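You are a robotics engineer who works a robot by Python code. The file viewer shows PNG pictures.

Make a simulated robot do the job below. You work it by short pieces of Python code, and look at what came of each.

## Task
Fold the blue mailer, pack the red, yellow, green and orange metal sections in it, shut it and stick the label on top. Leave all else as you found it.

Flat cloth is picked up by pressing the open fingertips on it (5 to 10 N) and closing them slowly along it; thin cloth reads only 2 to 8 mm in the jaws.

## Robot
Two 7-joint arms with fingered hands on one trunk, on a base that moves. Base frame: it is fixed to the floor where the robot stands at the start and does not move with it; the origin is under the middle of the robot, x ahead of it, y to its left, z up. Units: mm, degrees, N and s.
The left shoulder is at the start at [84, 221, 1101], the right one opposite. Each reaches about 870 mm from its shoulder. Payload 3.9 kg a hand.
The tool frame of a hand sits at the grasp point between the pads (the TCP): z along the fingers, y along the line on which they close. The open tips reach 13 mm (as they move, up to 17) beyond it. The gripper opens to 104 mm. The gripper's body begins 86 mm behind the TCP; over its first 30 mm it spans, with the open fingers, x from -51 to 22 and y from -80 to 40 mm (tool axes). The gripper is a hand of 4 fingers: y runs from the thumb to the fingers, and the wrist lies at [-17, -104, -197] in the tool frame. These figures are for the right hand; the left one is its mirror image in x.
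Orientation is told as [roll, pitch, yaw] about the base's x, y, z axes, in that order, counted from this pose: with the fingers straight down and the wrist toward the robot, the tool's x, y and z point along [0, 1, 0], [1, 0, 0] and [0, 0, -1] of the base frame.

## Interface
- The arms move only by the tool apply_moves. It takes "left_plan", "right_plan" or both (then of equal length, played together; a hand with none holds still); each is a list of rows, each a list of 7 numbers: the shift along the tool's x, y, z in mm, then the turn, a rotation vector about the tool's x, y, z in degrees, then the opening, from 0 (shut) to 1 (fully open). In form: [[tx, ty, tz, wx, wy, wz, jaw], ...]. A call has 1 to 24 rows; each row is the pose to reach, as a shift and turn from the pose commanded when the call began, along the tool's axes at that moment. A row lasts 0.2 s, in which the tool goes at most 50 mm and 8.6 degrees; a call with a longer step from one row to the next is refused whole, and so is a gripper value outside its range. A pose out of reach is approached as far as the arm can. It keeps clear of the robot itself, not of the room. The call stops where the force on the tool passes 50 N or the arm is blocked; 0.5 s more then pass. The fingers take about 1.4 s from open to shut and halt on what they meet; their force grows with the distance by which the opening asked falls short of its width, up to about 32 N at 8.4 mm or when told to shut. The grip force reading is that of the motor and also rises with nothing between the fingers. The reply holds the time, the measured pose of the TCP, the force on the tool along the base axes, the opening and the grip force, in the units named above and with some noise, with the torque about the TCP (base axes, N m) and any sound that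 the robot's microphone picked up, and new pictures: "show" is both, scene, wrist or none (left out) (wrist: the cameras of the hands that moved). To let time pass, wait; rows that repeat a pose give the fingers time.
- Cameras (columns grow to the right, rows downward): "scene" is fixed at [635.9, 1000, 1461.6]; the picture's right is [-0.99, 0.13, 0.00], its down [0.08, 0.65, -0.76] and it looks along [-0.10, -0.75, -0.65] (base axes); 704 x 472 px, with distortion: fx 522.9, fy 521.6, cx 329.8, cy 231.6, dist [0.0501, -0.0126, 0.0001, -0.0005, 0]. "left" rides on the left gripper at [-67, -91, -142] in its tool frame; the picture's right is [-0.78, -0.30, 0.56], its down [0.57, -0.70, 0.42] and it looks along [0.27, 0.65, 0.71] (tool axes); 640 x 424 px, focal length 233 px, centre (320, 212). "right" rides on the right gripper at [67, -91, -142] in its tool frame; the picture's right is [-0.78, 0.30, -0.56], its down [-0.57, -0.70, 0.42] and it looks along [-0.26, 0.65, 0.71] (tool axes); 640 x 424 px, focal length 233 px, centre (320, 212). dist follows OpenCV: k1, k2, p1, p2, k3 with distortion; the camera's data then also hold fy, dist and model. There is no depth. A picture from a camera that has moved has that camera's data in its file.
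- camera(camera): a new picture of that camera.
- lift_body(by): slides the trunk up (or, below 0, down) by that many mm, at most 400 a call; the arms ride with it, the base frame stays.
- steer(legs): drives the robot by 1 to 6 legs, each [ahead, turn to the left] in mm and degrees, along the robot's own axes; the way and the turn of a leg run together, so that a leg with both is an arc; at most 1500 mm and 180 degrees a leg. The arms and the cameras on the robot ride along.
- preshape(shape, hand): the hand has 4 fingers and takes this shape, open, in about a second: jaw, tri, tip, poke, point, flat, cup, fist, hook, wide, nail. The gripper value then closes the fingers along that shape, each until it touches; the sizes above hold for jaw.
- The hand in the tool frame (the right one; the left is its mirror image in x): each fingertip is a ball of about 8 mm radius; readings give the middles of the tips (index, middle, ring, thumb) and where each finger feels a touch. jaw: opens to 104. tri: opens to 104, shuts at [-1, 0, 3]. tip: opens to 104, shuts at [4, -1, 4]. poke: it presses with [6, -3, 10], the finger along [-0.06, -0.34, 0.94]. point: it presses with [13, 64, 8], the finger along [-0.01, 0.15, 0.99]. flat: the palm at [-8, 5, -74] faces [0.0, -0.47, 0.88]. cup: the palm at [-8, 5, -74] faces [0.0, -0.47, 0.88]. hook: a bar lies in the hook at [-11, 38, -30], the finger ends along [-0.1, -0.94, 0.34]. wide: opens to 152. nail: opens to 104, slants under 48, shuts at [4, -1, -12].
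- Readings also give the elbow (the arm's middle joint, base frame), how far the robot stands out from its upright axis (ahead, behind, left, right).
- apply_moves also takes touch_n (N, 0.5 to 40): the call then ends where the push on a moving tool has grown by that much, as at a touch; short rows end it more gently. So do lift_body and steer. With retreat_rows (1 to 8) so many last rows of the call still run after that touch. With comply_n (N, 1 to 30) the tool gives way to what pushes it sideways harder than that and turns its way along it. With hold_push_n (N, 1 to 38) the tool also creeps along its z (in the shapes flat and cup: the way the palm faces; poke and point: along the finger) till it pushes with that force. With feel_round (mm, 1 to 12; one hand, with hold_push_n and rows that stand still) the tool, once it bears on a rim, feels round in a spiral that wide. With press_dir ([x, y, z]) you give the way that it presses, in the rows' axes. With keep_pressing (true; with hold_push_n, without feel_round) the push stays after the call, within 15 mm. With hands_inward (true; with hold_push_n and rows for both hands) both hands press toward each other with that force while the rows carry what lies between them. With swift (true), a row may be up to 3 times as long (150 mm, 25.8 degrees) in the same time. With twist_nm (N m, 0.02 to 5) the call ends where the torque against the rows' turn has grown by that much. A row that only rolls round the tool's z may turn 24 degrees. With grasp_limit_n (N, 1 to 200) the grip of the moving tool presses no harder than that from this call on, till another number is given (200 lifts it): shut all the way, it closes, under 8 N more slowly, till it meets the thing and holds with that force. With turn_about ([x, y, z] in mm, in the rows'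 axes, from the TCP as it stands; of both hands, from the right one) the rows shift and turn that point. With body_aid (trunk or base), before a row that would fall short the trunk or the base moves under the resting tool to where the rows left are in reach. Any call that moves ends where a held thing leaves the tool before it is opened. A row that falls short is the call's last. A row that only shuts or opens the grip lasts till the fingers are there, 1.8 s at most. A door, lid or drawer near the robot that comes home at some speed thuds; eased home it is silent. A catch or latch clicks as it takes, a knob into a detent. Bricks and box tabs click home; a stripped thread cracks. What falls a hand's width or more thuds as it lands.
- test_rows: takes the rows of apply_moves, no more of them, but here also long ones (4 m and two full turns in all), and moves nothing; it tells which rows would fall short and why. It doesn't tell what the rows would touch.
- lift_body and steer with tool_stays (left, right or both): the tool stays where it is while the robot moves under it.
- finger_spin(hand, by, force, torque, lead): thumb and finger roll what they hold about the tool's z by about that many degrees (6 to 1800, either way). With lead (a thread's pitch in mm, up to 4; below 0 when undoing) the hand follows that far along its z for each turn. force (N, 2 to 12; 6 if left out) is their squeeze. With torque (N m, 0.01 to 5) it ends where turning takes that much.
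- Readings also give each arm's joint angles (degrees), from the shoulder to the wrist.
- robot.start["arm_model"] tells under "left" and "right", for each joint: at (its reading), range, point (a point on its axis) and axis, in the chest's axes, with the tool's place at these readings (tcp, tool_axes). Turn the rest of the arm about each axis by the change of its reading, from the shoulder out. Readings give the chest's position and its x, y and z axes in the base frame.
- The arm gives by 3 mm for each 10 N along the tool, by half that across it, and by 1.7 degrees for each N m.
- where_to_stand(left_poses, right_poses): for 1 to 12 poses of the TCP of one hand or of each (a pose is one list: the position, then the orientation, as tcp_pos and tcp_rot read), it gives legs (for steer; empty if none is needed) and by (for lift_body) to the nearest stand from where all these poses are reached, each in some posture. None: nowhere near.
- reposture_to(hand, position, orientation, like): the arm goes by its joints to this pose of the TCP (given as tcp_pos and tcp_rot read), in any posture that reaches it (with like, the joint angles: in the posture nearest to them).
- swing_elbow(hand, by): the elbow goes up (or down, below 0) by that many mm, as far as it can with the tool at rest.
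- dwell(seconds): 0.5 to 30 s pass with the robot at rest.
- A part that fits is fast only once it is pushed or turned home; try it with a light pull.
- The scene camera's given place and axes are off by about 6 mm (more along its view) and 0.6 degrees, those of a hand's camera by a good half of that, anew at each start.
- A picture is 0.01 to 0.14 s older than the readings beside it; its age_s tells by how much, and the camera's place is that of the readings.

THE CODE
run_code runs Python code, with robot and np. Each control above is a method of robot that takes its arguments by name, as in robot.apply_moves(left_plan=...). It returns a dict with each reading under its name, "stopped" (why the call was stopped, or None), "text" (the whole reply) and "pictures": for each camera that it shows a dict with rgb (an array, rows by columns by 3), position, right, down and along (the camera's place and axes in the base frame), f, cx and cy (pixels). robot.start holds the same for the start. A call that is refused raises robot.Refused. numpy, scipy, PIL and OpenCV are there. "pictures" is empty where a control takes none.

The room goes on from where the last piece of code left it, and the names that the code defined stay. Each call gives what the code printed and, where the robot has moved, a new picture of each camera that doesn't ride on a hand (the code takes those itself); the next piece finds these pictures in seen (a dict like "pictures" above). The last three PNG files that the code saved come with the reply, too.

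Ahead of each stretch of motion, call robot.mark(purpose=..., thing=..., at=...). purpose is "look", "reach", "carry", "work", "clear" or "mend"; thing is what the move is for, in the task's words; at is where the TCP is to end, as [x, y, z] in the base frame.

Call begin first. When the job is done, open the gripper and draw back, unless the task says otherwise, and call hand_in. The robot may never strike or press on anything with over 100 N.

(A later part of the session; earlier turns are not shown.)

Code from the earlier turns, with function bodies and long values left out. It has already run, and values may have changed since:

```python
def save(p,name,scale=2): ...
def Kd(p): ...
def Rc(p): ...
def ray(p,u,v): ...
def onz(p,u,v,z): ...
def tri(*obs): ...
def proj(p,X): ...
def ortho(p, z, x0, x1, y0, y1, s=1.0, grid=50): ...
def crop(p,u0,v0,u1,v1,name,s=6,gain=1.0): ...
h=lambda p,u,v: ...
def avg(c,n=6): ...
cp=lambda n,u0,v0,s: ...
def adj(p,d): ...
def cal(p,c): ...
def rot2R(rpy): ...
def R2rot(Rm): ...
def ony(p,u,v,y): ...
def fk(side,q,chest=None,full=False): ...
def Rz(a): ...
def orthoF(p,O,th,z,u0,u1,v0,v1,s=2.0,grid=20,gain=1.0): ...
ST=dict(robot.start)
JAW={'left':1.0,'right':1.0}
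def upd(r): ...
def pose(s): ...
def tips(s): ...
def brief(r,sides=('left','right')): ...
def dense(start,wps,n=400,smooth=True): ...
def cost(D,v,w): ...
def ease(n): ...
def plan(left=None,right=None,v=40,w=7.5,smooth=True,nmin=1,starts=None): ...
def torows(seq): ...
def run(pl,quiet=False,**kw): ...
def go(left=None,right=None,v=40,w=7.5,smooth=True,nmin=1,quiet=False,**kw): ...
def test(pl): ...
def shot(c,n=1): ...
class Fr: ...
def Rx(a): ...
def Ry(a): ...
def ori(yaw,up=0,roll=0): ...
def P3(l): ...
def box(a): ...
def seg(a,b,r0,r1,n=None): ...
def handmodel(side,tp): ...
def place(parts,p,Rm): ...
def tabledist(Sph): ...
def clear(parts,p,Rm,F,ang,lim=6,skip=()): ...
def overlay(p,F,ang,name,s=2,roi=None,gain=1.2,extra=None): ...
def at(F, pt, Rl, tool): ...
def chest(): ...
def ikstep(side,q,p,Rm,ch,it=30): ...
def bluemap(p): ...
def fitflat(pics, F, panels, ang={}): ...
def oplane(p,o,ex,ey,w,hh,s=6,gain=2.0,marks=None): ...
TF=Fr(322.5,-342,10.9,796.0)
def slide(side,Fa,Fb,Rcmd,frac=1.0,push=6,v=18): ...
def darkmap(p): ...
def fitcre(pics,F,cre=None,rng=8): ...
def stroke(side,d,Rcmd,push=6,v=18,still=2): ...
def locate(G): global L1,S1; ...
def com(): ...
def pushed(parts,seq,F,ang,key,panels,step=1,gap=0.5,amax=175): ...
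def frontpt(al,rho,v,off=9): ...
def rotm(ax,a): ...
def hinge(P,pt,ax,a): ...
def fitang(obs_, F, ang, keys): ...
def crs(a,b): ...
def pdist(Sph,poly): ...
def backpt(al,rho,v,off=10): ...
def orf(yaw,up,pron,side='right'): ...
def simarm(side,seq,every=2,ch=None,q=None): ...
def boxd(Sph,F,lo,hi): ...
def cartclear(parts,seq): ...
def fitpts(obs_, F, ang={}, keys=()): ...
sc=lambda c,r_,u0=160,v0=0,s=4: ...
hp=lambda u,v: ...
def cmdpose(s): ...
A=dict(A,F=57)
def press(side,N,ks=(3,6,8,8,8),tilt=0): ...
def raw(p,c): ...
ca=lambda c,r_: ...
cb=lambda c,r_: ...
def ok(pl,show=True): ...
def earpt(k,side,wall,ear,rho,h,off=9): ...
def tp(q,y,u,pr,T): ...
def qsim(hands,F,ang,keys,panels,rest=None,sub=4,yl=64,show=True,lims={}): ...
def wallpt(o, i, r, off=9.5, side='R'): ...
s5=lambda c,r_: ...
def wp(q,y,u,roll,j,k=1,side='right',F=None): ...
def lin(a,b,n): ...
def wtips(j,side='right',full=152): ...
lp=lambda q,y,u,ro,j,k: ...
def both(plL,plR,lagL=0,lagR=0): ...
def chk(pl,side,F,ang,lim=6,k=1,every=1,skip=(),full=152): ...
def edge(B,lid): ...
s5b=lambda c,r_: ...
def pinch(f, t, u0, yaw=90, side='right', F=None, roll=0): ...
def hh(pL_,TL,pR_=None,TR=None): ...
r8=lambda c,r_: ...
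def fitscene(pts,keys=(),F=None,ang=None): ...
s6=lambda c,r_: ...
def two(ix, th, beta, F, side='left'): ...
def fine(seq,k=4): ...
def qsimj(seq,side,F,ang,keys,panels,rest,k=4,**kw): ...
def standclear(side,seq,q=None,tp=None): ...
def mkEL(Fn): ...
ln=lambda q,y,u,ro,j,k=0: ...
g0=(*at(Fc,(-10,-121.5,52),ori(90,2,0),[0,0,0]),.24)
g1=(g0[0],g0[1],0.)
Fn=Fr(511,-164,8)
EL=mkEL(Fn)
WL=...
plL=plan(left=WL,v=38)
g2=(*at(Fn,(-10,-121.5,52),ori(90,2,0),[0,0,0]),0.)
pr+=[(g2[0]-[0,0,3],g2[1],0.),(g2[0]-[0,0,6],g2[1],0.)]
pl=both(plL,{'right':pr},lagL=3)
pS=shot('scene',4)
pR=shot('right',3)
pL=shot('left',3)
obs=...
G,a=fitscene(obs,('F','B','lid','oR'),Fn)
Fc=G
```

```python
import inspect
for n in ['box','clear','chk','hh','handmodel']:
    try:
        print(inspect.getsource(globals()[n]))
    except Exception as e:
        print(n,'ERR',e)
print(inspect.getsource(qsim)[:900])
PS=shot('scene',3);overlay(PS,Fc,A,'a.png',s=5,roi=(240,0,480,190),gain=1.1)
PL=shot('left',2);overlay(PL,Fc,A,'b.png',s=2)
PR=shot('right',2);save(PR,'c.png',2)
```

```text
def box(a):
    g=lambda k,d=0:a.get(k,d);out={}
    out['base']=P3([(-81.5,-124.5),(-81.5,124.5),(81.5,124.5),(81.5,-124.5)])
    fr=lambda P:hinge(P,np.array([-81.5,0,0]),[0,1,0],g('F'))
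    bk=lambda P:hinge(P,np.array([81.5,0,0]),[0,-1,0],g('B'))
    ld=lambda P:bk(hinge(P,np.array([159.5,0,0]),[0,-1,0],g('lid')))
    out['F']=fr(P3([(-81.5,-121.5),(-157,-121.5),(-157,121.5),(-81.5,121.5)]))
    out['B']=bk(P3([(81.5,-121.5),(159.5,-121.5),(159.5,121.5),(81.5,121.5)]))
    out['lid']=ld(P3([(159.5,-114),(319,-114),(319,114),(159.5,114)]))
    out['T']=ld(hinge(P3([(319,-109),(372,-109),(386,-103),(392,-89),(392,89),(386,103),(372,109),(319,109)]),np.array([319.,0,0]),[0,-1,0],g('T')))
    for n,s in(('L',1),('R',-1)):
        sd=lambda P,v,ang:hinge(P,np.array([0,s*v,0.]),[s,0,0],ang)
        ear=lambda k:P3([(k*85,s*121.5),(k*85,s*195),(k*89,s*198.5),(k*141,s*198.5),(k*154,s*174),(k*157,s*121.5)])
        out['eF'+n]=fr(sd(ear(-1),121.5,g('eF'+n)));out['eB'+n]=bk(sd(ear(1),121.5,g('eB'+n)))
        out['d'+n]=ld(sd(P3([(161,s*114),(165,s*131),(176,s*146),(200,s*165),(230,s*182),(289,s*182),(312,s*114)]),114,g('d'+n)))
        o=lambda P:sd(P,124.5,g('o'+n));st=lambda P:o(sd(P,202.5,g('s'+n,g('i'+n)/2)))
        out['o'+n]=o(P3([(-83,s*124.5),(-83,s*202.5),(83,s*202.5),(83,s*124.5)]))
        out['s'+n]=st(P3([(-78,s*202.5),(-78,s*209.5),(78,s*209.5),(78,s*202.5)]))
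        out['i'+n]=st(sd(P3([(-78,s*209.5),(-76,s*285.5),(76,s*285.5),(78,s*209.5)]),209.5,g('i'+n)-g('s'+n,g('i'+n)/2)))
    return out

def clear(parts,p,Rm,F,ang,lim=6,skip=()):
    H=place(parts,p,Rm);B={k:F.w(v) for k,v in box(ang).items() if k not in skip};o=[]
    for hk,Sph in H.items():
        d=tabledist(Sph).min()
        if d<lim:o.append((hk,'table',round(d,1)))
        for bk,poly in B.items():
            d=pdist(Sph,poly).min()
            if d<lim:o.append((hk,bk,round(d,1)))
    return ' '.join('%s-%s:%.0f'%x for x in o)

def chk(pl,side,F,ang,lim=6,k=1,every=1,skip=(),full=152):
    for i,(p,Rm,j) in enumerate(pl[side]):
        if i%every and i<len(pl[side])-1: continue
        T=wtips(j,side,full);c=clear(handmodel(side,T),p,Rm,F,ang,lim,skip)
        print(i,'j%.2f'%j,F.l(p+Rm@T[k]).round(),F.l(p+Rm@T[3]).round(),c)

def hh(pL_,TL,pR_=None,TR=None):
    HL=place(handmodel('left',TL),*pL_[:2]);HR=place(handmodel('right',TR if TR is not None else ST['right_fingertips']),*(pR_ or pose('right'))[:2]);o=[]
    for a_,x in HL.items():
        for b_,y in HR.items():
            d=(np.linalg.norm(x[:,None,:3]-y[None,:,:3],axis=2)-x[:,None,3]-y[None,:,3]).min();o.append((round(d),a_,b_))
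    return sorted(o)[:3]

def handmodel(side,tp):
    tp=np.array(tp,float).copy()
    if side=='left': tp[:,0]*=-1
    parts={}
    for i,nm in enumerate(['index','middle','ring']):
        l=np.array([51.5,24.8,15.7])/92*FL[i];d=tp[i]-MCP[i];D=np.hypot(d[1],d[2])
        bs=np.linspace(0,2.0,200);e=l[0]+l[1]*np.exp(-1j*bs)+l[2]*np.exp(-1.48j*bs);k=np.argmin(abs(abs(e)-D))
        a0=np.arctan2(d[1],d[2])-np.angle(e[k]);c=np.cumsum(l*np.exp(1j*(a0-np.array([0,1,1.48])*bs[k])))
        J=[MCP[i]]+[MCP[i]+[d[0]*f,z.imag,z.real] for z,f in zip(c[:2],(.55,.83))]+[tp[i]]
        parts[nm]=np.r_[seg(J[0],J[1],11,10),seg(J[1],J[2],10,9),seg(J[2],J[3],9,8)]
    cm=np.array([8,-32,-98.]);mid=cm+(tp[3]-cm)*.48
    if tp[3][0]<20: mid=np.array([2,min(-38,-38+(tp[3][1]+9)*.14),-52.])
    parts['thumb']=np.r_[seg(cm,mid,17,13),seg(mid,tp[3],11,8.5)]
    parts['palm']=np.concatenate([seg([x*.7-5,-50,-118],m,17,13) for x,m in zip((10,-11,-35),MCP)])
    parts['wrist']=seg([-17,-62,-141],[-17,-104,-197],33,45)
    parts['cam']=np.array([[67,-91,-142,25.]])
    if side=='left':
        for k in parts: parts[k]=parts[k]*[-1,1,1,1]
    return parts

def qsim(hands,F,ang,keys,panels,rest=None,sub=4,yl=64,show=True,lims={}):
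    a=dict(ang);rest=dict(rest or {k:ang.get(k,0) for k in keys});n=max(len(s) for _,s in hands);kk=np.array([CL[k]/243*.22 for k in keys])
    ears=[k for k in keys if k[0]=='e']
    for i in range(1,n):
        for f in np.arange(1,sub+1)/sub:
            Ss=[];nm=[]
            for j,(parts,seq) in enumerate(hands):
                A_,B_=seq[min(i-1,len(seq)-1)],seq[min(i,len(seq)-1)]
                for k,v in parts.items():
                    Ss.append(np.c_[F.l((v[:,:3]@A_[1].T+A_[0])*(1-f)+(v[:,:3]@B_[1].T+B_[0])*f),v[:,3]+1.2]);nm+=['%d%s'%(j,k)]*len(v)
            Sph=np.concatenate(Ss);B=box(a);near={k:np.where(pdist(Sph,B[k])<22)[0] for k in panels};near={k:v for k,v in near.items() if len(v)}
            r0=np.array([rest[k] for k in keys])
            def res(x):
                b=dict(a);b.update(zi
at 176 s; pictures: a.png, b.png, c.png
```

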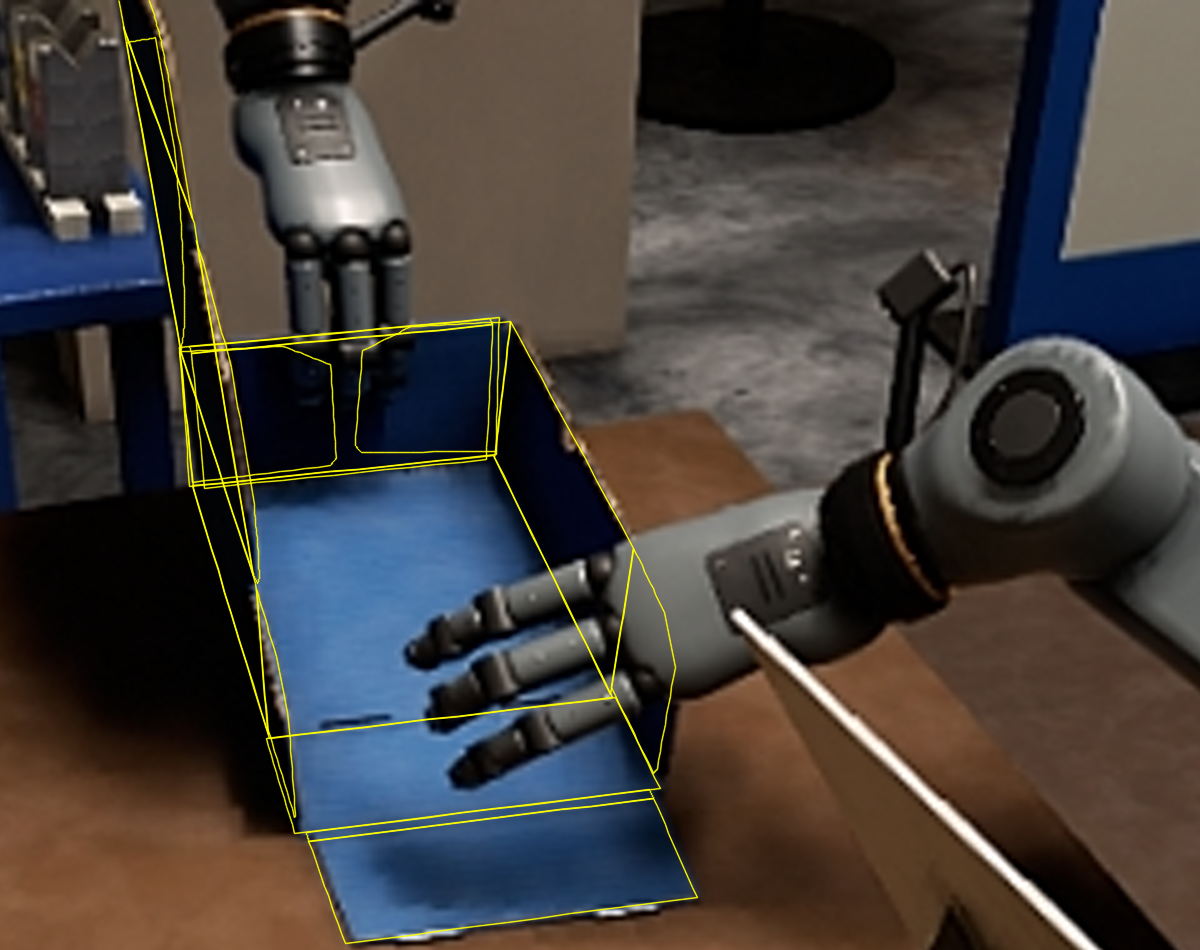

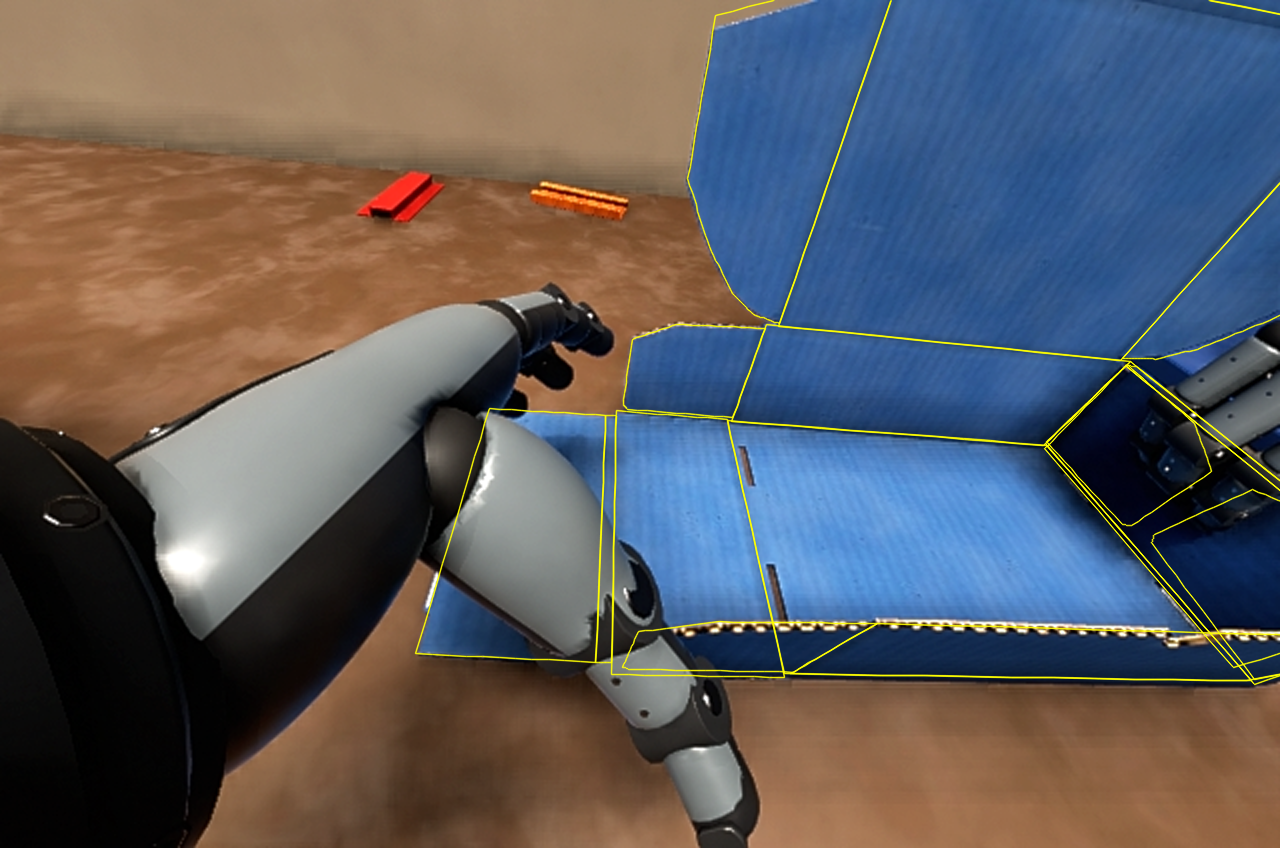

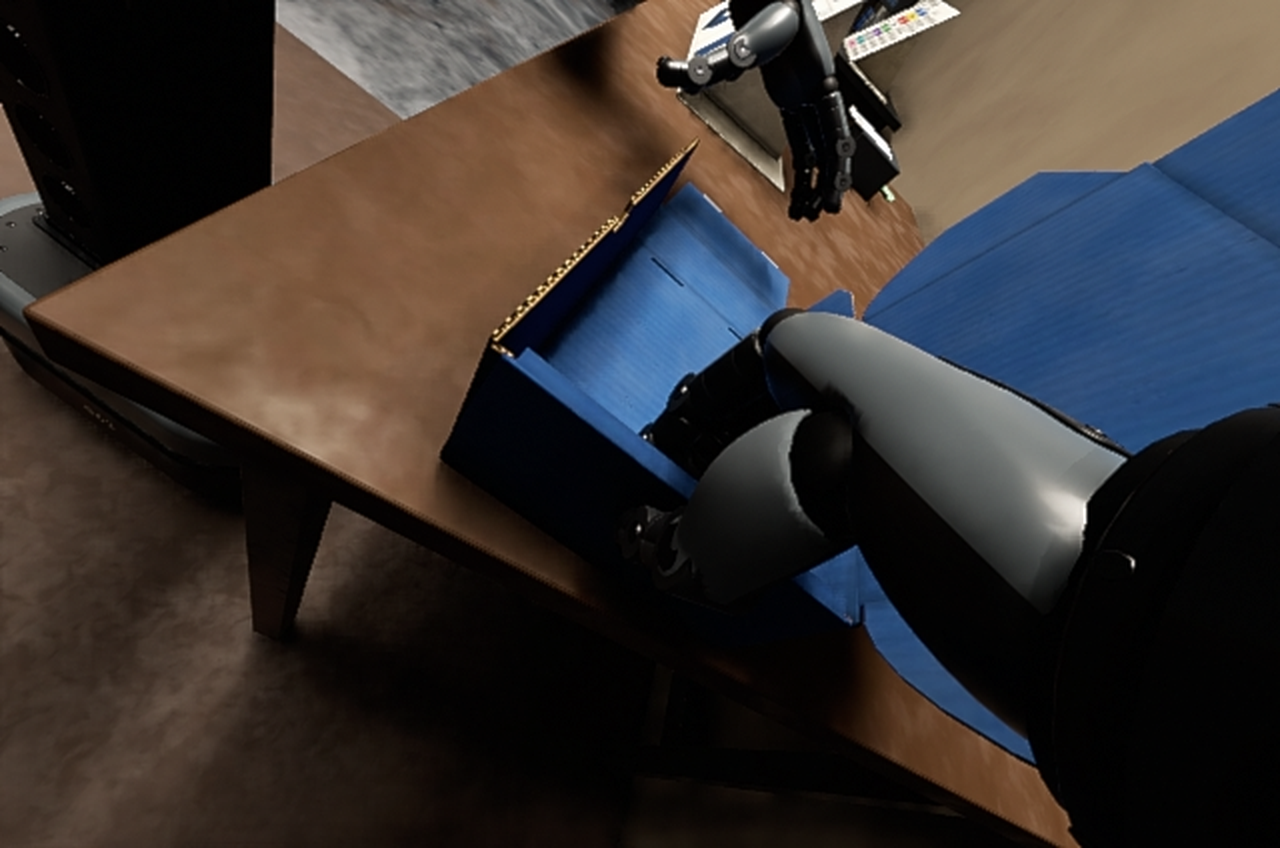

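```python
EL=mkEL(Fc)
pl=plan(left=EL[:5],v=14,w=4)
print(len(pl['left']));chk(pl,'left',Fc,A,k=0,lim=3)
print(standclear('left',pl['left']))
assert ok(pl)
robot.mark(purpose='work',thing='blue mailer: left ears',at=EL[-1][0].round().tolist())
r=run(pl);print(Fc.l(tips('left')).round())
PS=shot('scene',2);overlay(PS,Fc,A,'a.png',s=5,roi=(240,0,480,190),gain=1.1)
PL=shot('left',2);overlay(PL,Fc,A,'b.png',s=2)
PR=shot('right',2);save(PR,'c.png',2)
```

```text
14
0 j1.00 [ 28. 218.  92.] [-136.  183.   82.] 
1 j1.00 [ 29. 218.  88.] [-135.  183.   78.] 
2 j1.00 [ 32. 218.  79.] [-132.  184.   69.] 
3 j1.00 [ 39. 217.  67.] [-126.  185.   57.] 
4 j1.00 [ 48. 216.  58.] [-117.  186.   48.] 
5 j1.00 [ 60. 216.  54.] [-105.  186.   44.] thumb-eFL:-5
6 j0.99 [ 72. 216.  53.] [-92. 185.  43.] thumb-eFL:-9
7 j1.00 [ 85. 216.  52.] [-79. 183.  42.] thumb-eFL:-2
8 j1.00 [ 98. 214.  51.] [-67. 182.  41.] 
9 j1.00 [100. 206.  51.] [-65. 182.  41.] 
10 j0.99 [100. 193.  51.] [-66. 180.  41.] 
11 j0.98 [ 95. 183.  51.] [-70. 180.  41.] index-eBL:-3
12 j0.97 [ 85. 181.  50.] [-79. 180.  41.] index-eBL:-8 middle-eBL:-6 thumb-eFL:-2
13 j0.97 [ 80. 180.  50.] [-83. 181.  40.] index-eBL:-6 middle-eBL:-5 thumb-eFL:-6
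[132, 130, 125, 116, 106, 97, 89, 82, 74, 68, 62, 58, 61, 63]
t 179.5 stopped: None
  left [501.0, 15.5, 830.1] [-45.2, -0.2, 8.7] F [0.6, 1.1, 2.1] M [-0.02, -0.06, 0.03] w 143.8 gf 2.8 elb [146.8, 409.3, 946.1] q [11.8, 45.5, -51.2, 121.5, 3.3, -41.6, 100.2]
  * left_touch : [[-14.8, 67.7, -24.9], None, None, [-8.5, -46.5, -30.0]]
  * right_touch : [[7.6, 7.7, 3.3], [-10.3, 6.7, 1.8], [-29.9, 6.0, 0.0], [0.3, -1.9, 0.9]]
  * left joints allow a turn about the tool's z of : [360.0, -110.0]
[[ 78. 180.  51.]
 [ 79. 198.  32.]
 [ 73. 215.  14.]
 [-80. 182.  39.]]
at 180 s; pictures: scene, a.png, b.png, c.png
```

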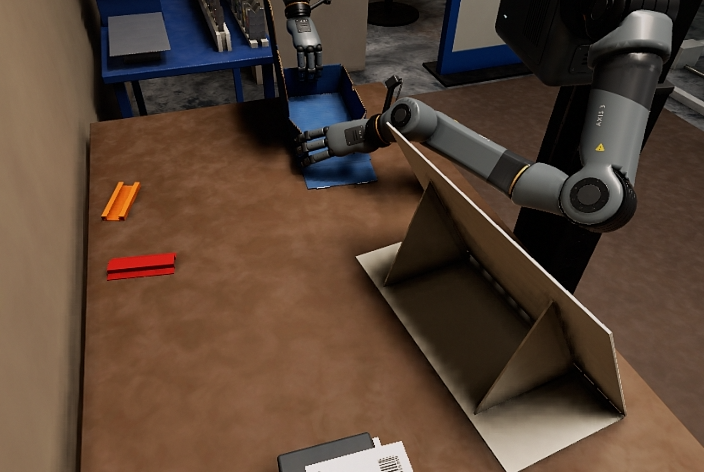

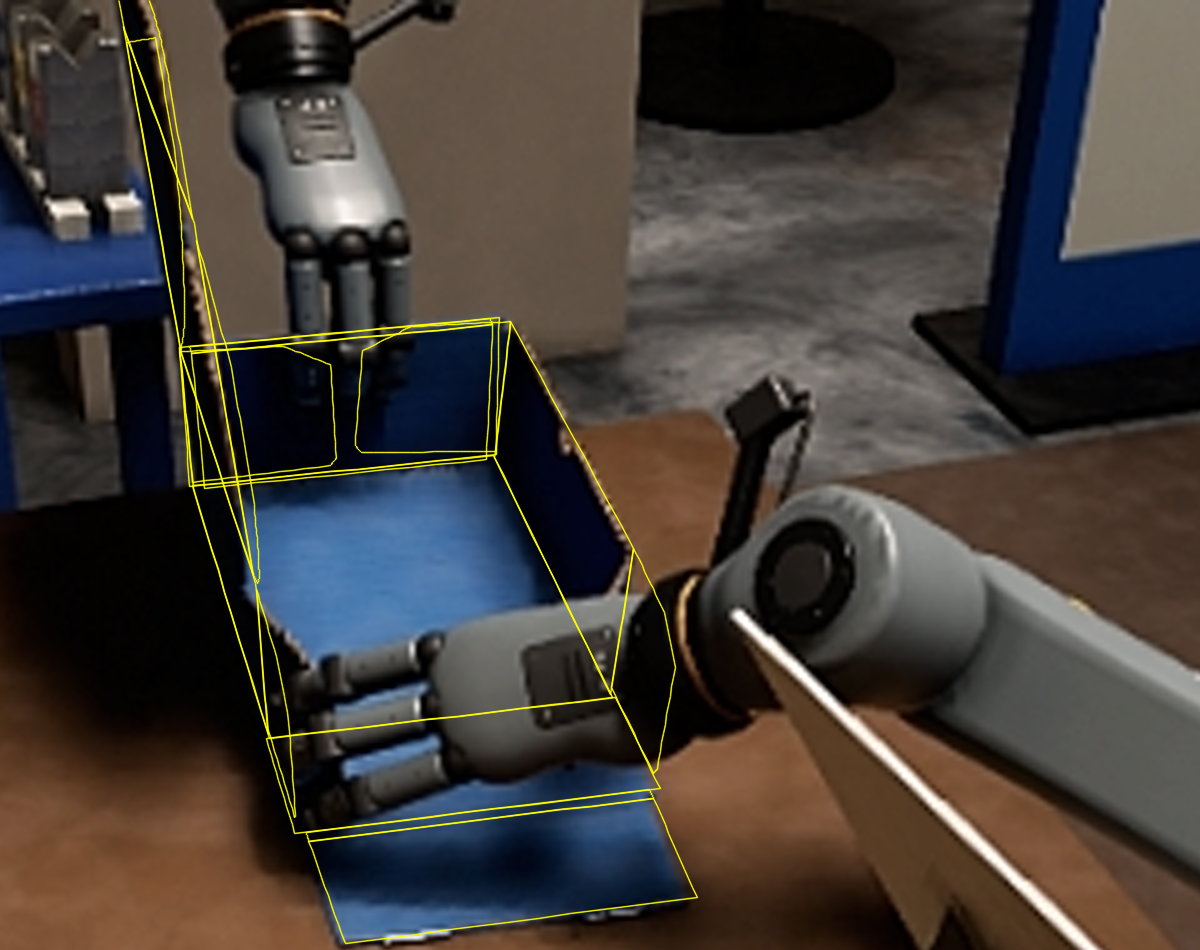

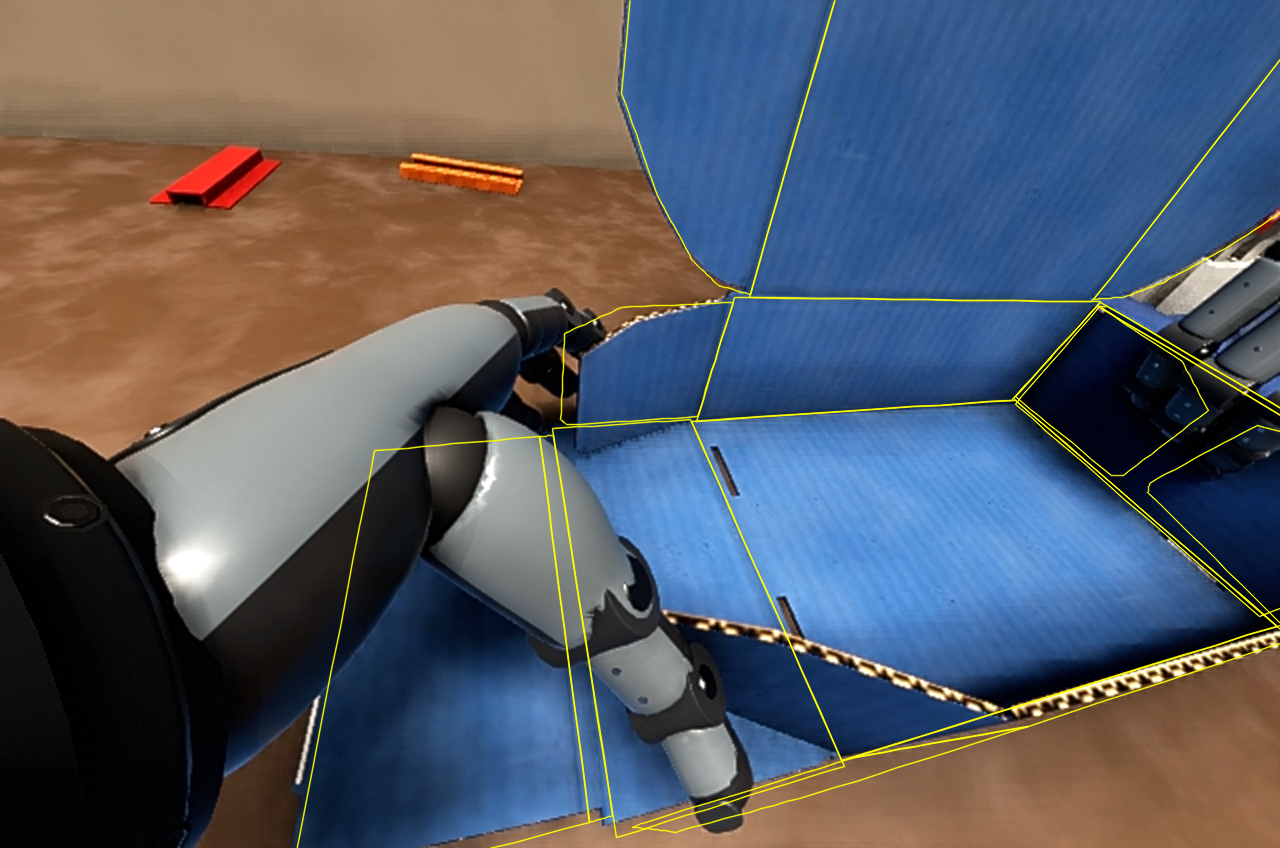

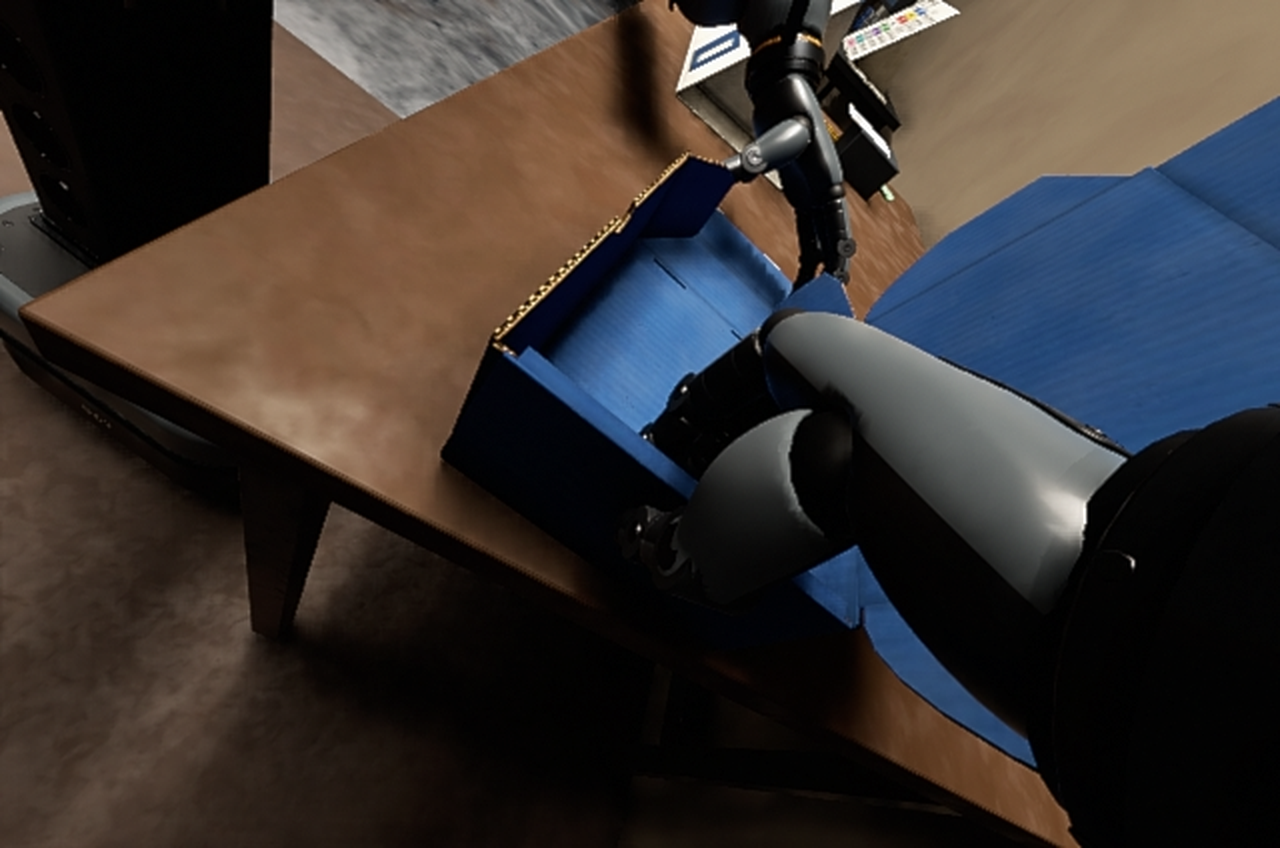

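```python
pl=plan(left=EL[5:],v=11,w=4,starts={'left':EL[4]})
print(len(pl['left']),[round(s[2],2) for s in pl['left']])
assert ok(pl)
robot.mark(purpose='work',thing='blue mailer: left ears',at=EL[-1][0].round().tolist())
r=run(pl);print(Fc.l(tips('left')).round())
PS=shot('scene',2);overlay(PS,Fc,A,'a.png',s=5,roi=(240,0,480,190),gain=1.1)
PL=shot('left',2);overlay(PL,Fc,dict(A,eFL=130,eBL=130),'b.png',s=2)
PR=shot('right',2);save(PR,'c.png',2)
```

```text
13 [0.97, 0.91, 0.8, 0.65, 0.51, 0.41, 0.34, 0.33, 0.33, 0.33, 0.33, 0.33, 0.33]
t 182.5 stopped: None
  left [508.2, -74.0, 843.6] [-45.2, 0.2, 9.6] F [-0.1, 0.5, 0.0] M [0.04, -0.05, 0.04] w 117.7 gf 14.0 elb [186.9, 344.8, 913.6] q [19.3, 30.6, -56.7, 114.9, -2.2, -51.8, 102.7]
  * left_touch : [[-18.3, 70.4, 5.8], None, None, [-3.6, -67.7, 7.9]]
  * right_touch : [[7.5, 6.3, 2.9], [-11.5, 4.9, 2.1], [-30.6, 4.3, -0.9], [0.4, -2.9, 1.0]]
  * left joints allow a turn about the tool's z of : [360.0, -110.0]
[[ 62.  86.  56.]
 [ 67. 103.  40.]
 [ 63. 122.  23.]
 [-60.  83.  45.]]
at 185 s; pictures: scene, a.png, b.png, c.png
```

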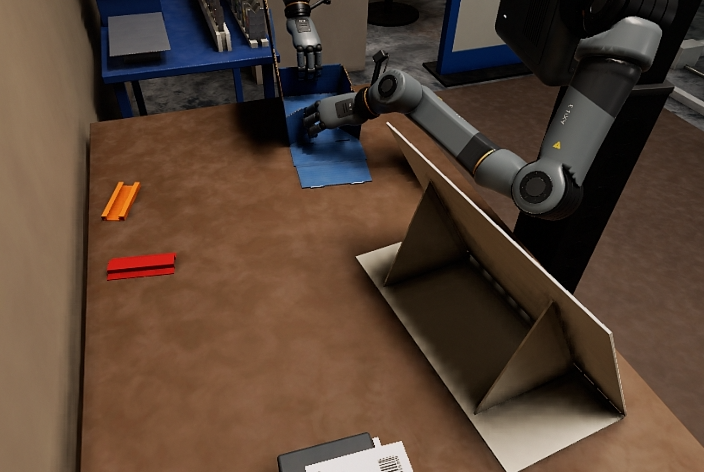

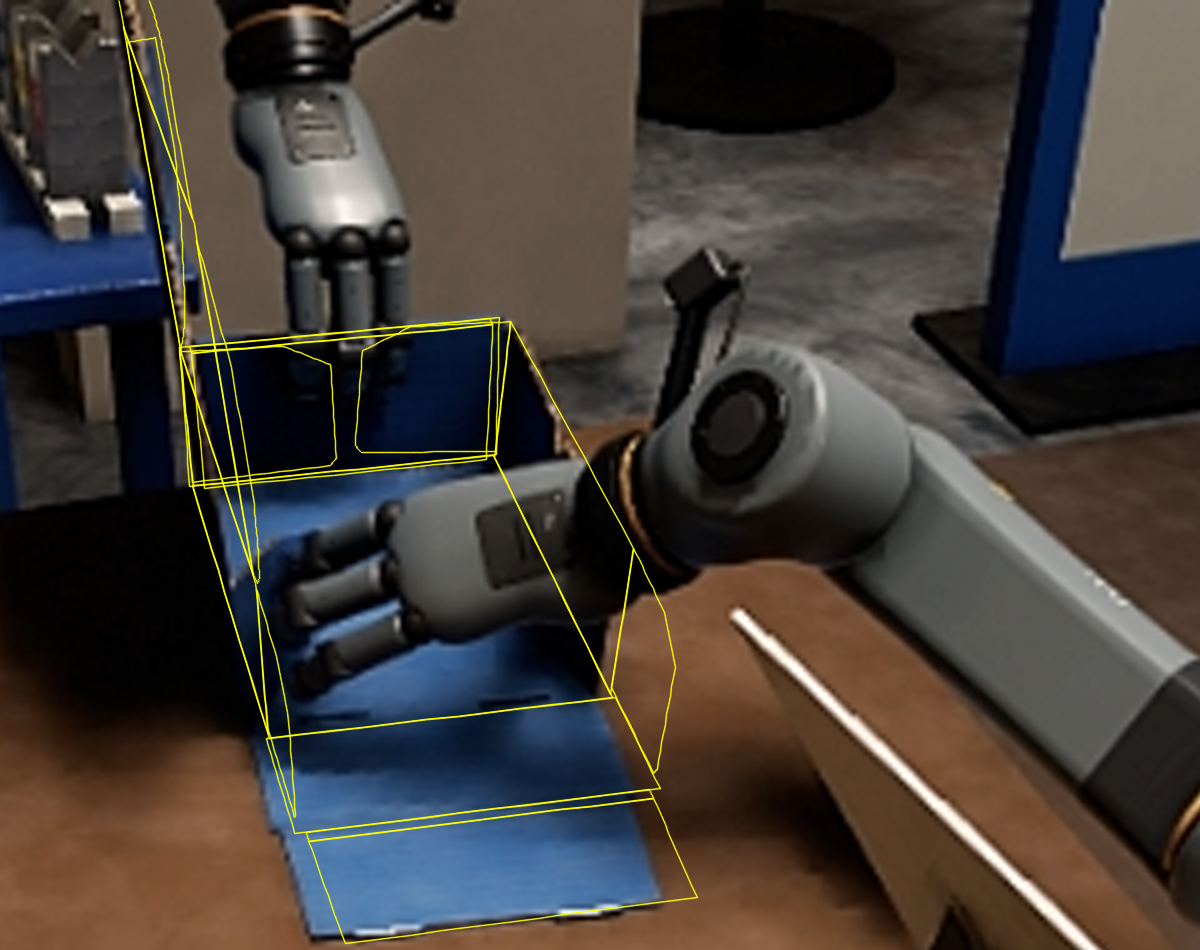

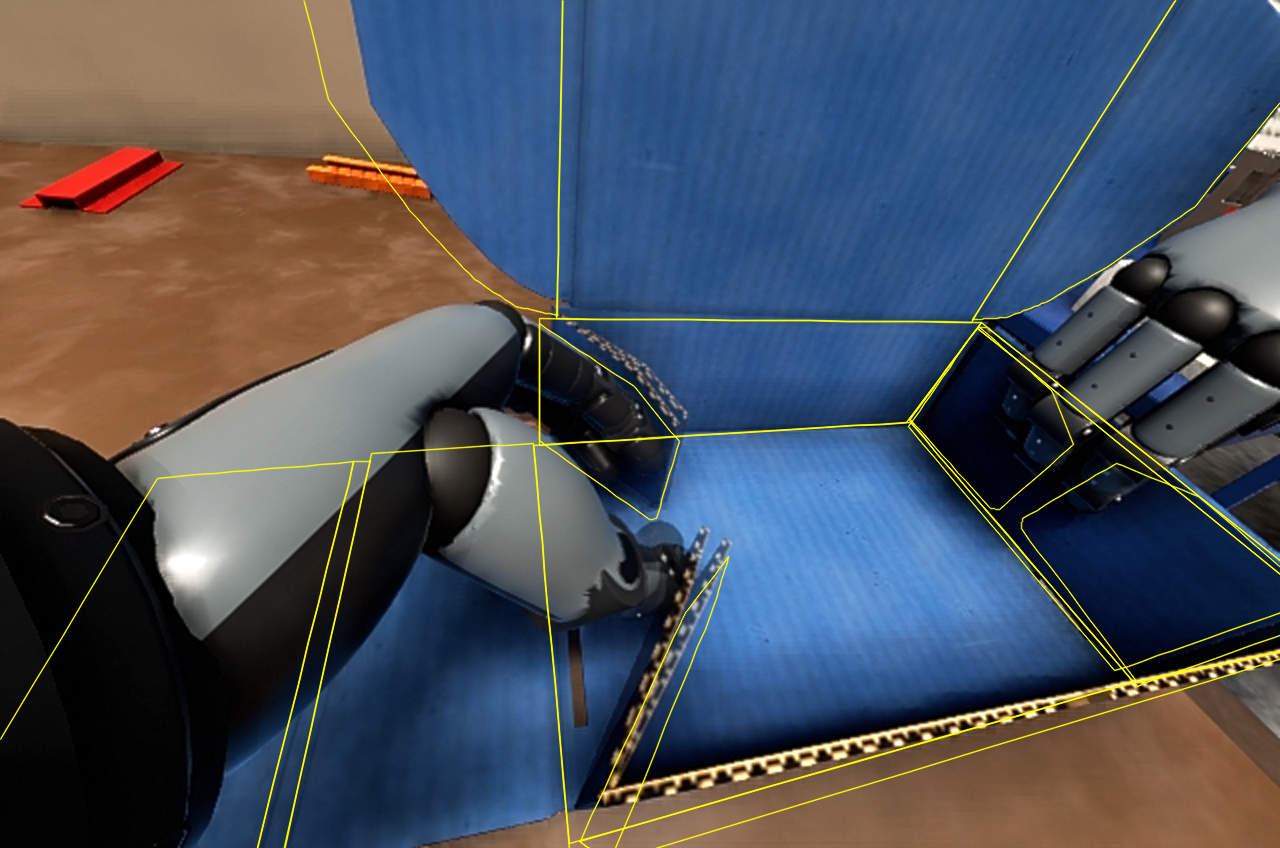

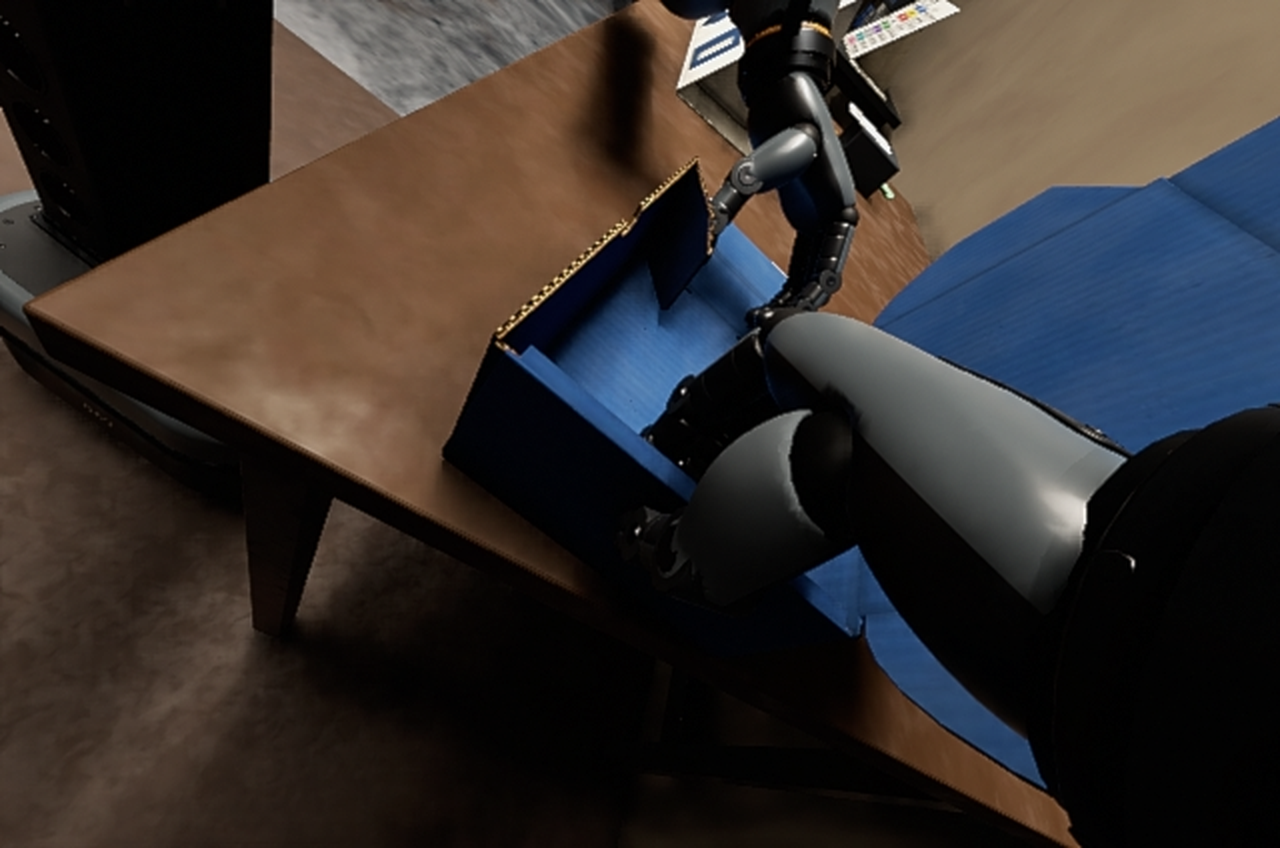

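```python
r=robot.camera(camera='left');print({k:v for k,v in r.items() if k not in('pictures',)})
PS=shot('scene',2);overlay(PS,Fc,A,'a.png',s=5,roi=(240,0,480,190),gain=1.1)
PL=shot('left',2);overlay(PL,Fc,dict(A,eFL=130,eBL=130),'b.png',s=2)
PR=shot('right',2);save(PR,'c.png',2)
```

```text
{'stopped': None, 'text': 'taken', 'taken': ''}
at 185 s; pictures: a.png, b.png, c.png
```

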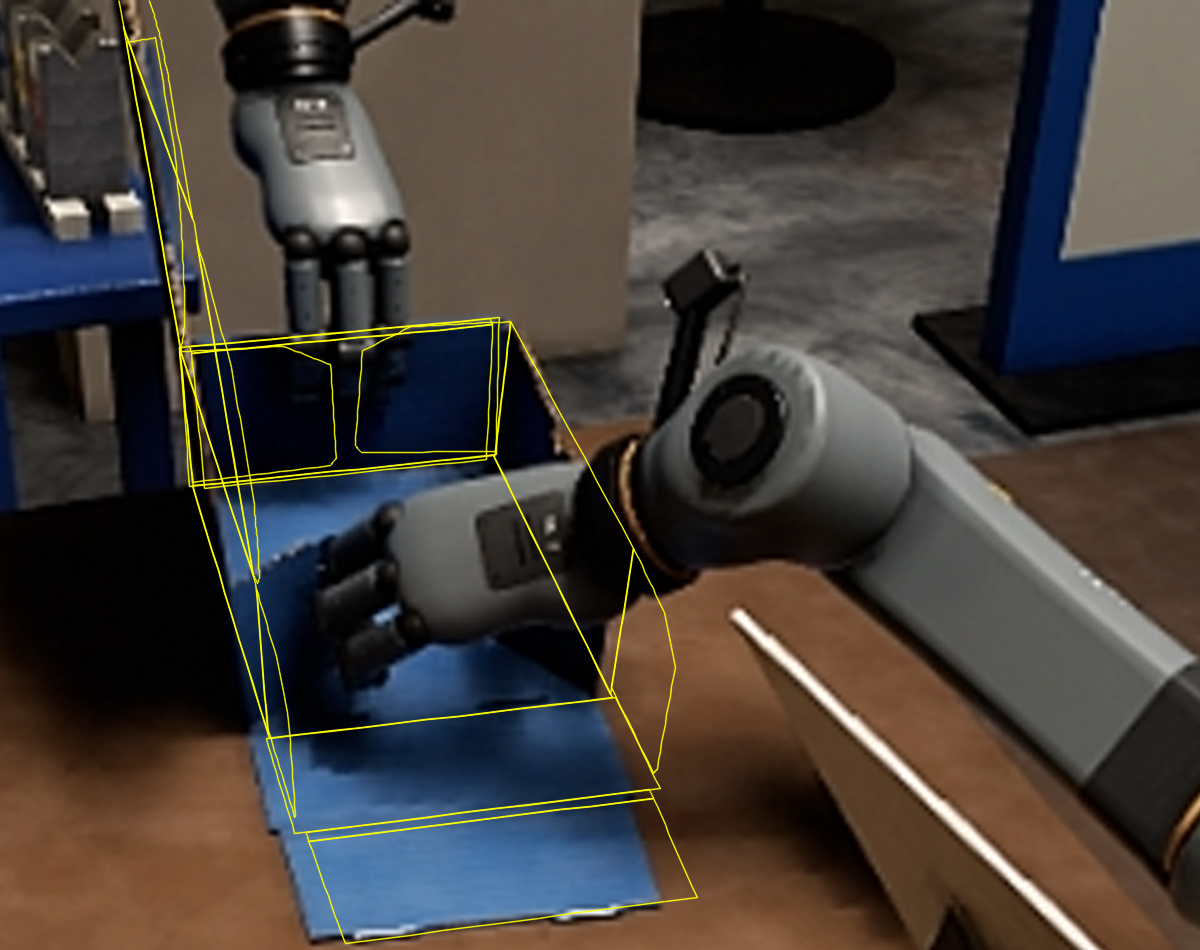

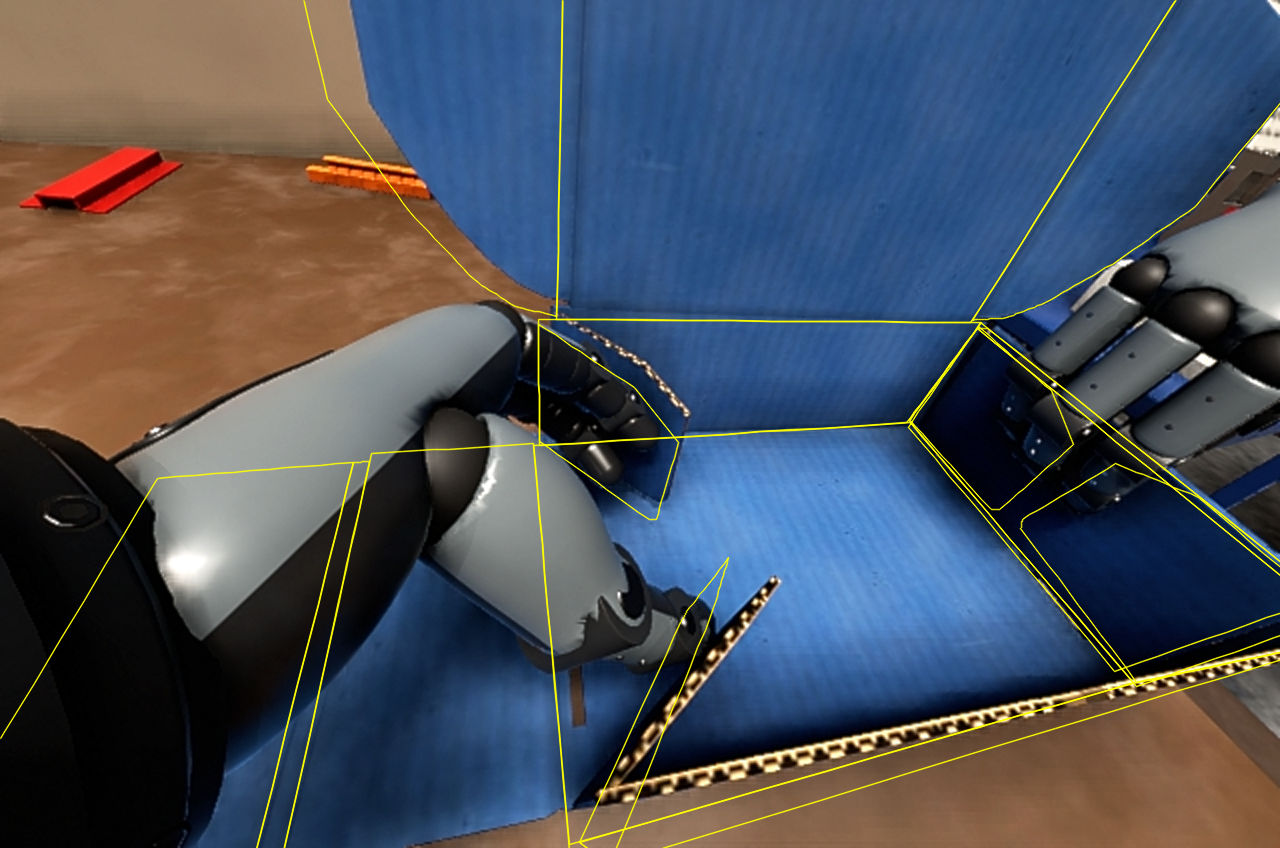

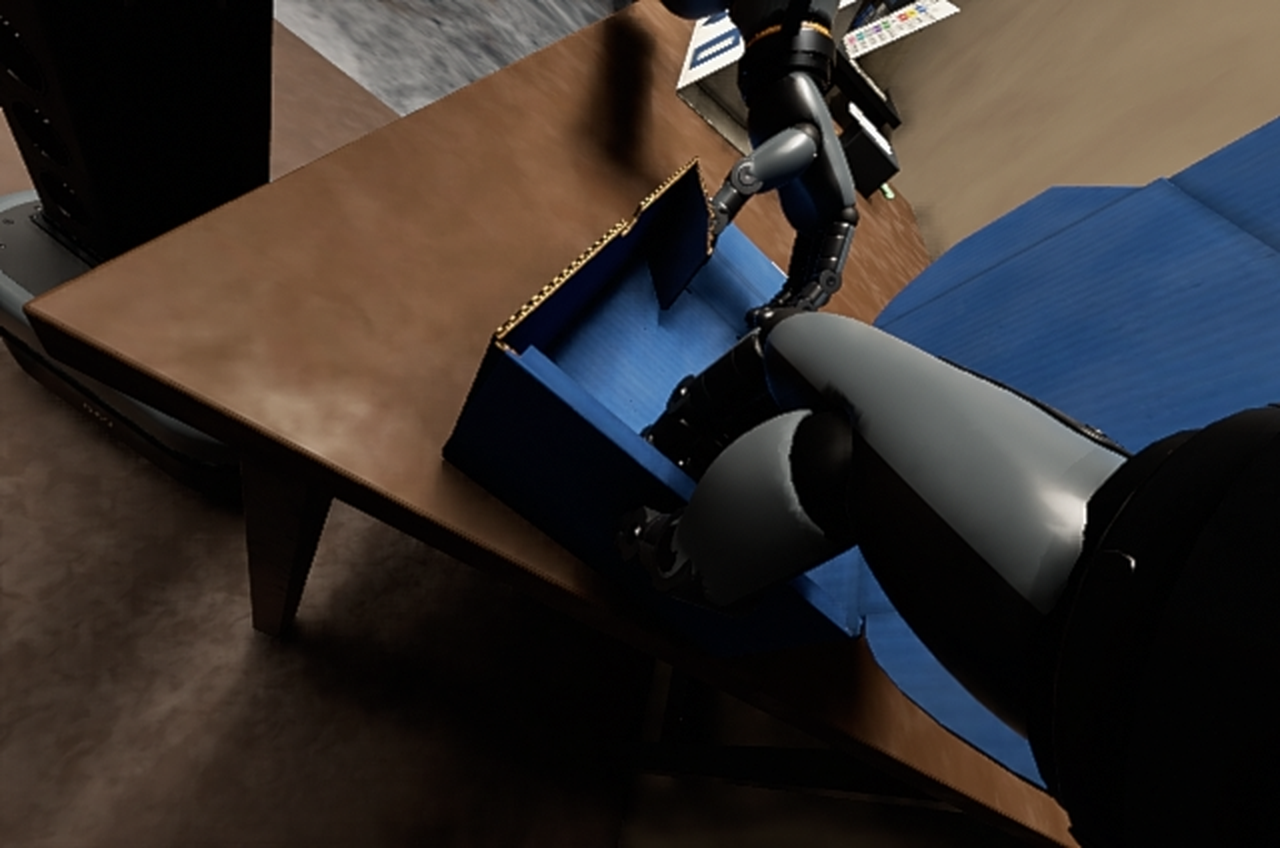

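```python
obsL=[(PL,('eFL',3),*hp(776,580)),(PL,('eFL',5),*hp(603,798)),(PL,('eBL',3),*hp(688,413)),(PL,('eBL',5),*hp(560,316)),(PL,(-60,117.7,0),*hp(580,724)),(PL,(81.5,-115,0),*hp(912,423)),
 (PS,(76,285.5,0),*s5(310,938)),(PS,(-76,285.5,0),*s5(662,900)),(PS,(-43.5,117.7,0),*s5(516,703)),(PS,(43.5,289,0),*s5(385,934)),(PS,(-43.5,289,0),*s5(588,913))]
G,a=fitscene(obsL,('eFL','eBL','F','B'),ang=dict(A,eFL=135,eBL=130))
overlay(PS,G,a,'a.png',s=5,roi=(240,0,480,190),gain=1.1);overlay(PL,G,a,'b.png',s=2)
print(ST['right_ft_force'],ST['right_moment'],G.l(tips('right')).round(1))
```

```text
[ 519.8 -165.7  797.8] 2.4 {'eFL': np.float64(144.0), 'eBL': np.float64(131.2), 'F': np.float64(85.2), 'B': np.float64(84.5)} [ 1.4 -2.1 -0.6  0.1  0.3  0.4 -2.5 -4.2  1.3  1.7 -0.7  1.3 -0.9 -0.2 -0.2  0.1 -0.6 -0.8 -0.2  0.  -0.   0.1]
[-0.8, -5.3, 10.9] [0.04, 0.01, -0.04] [[ -16.5 -110.3   48.6]
 [   2.9 -109.6   49.4]
 [  21.9 -109.5   52.9]
 [  -7.5 -129.5   50.1]]
at 185 s; pictures: a.png, b.png
```

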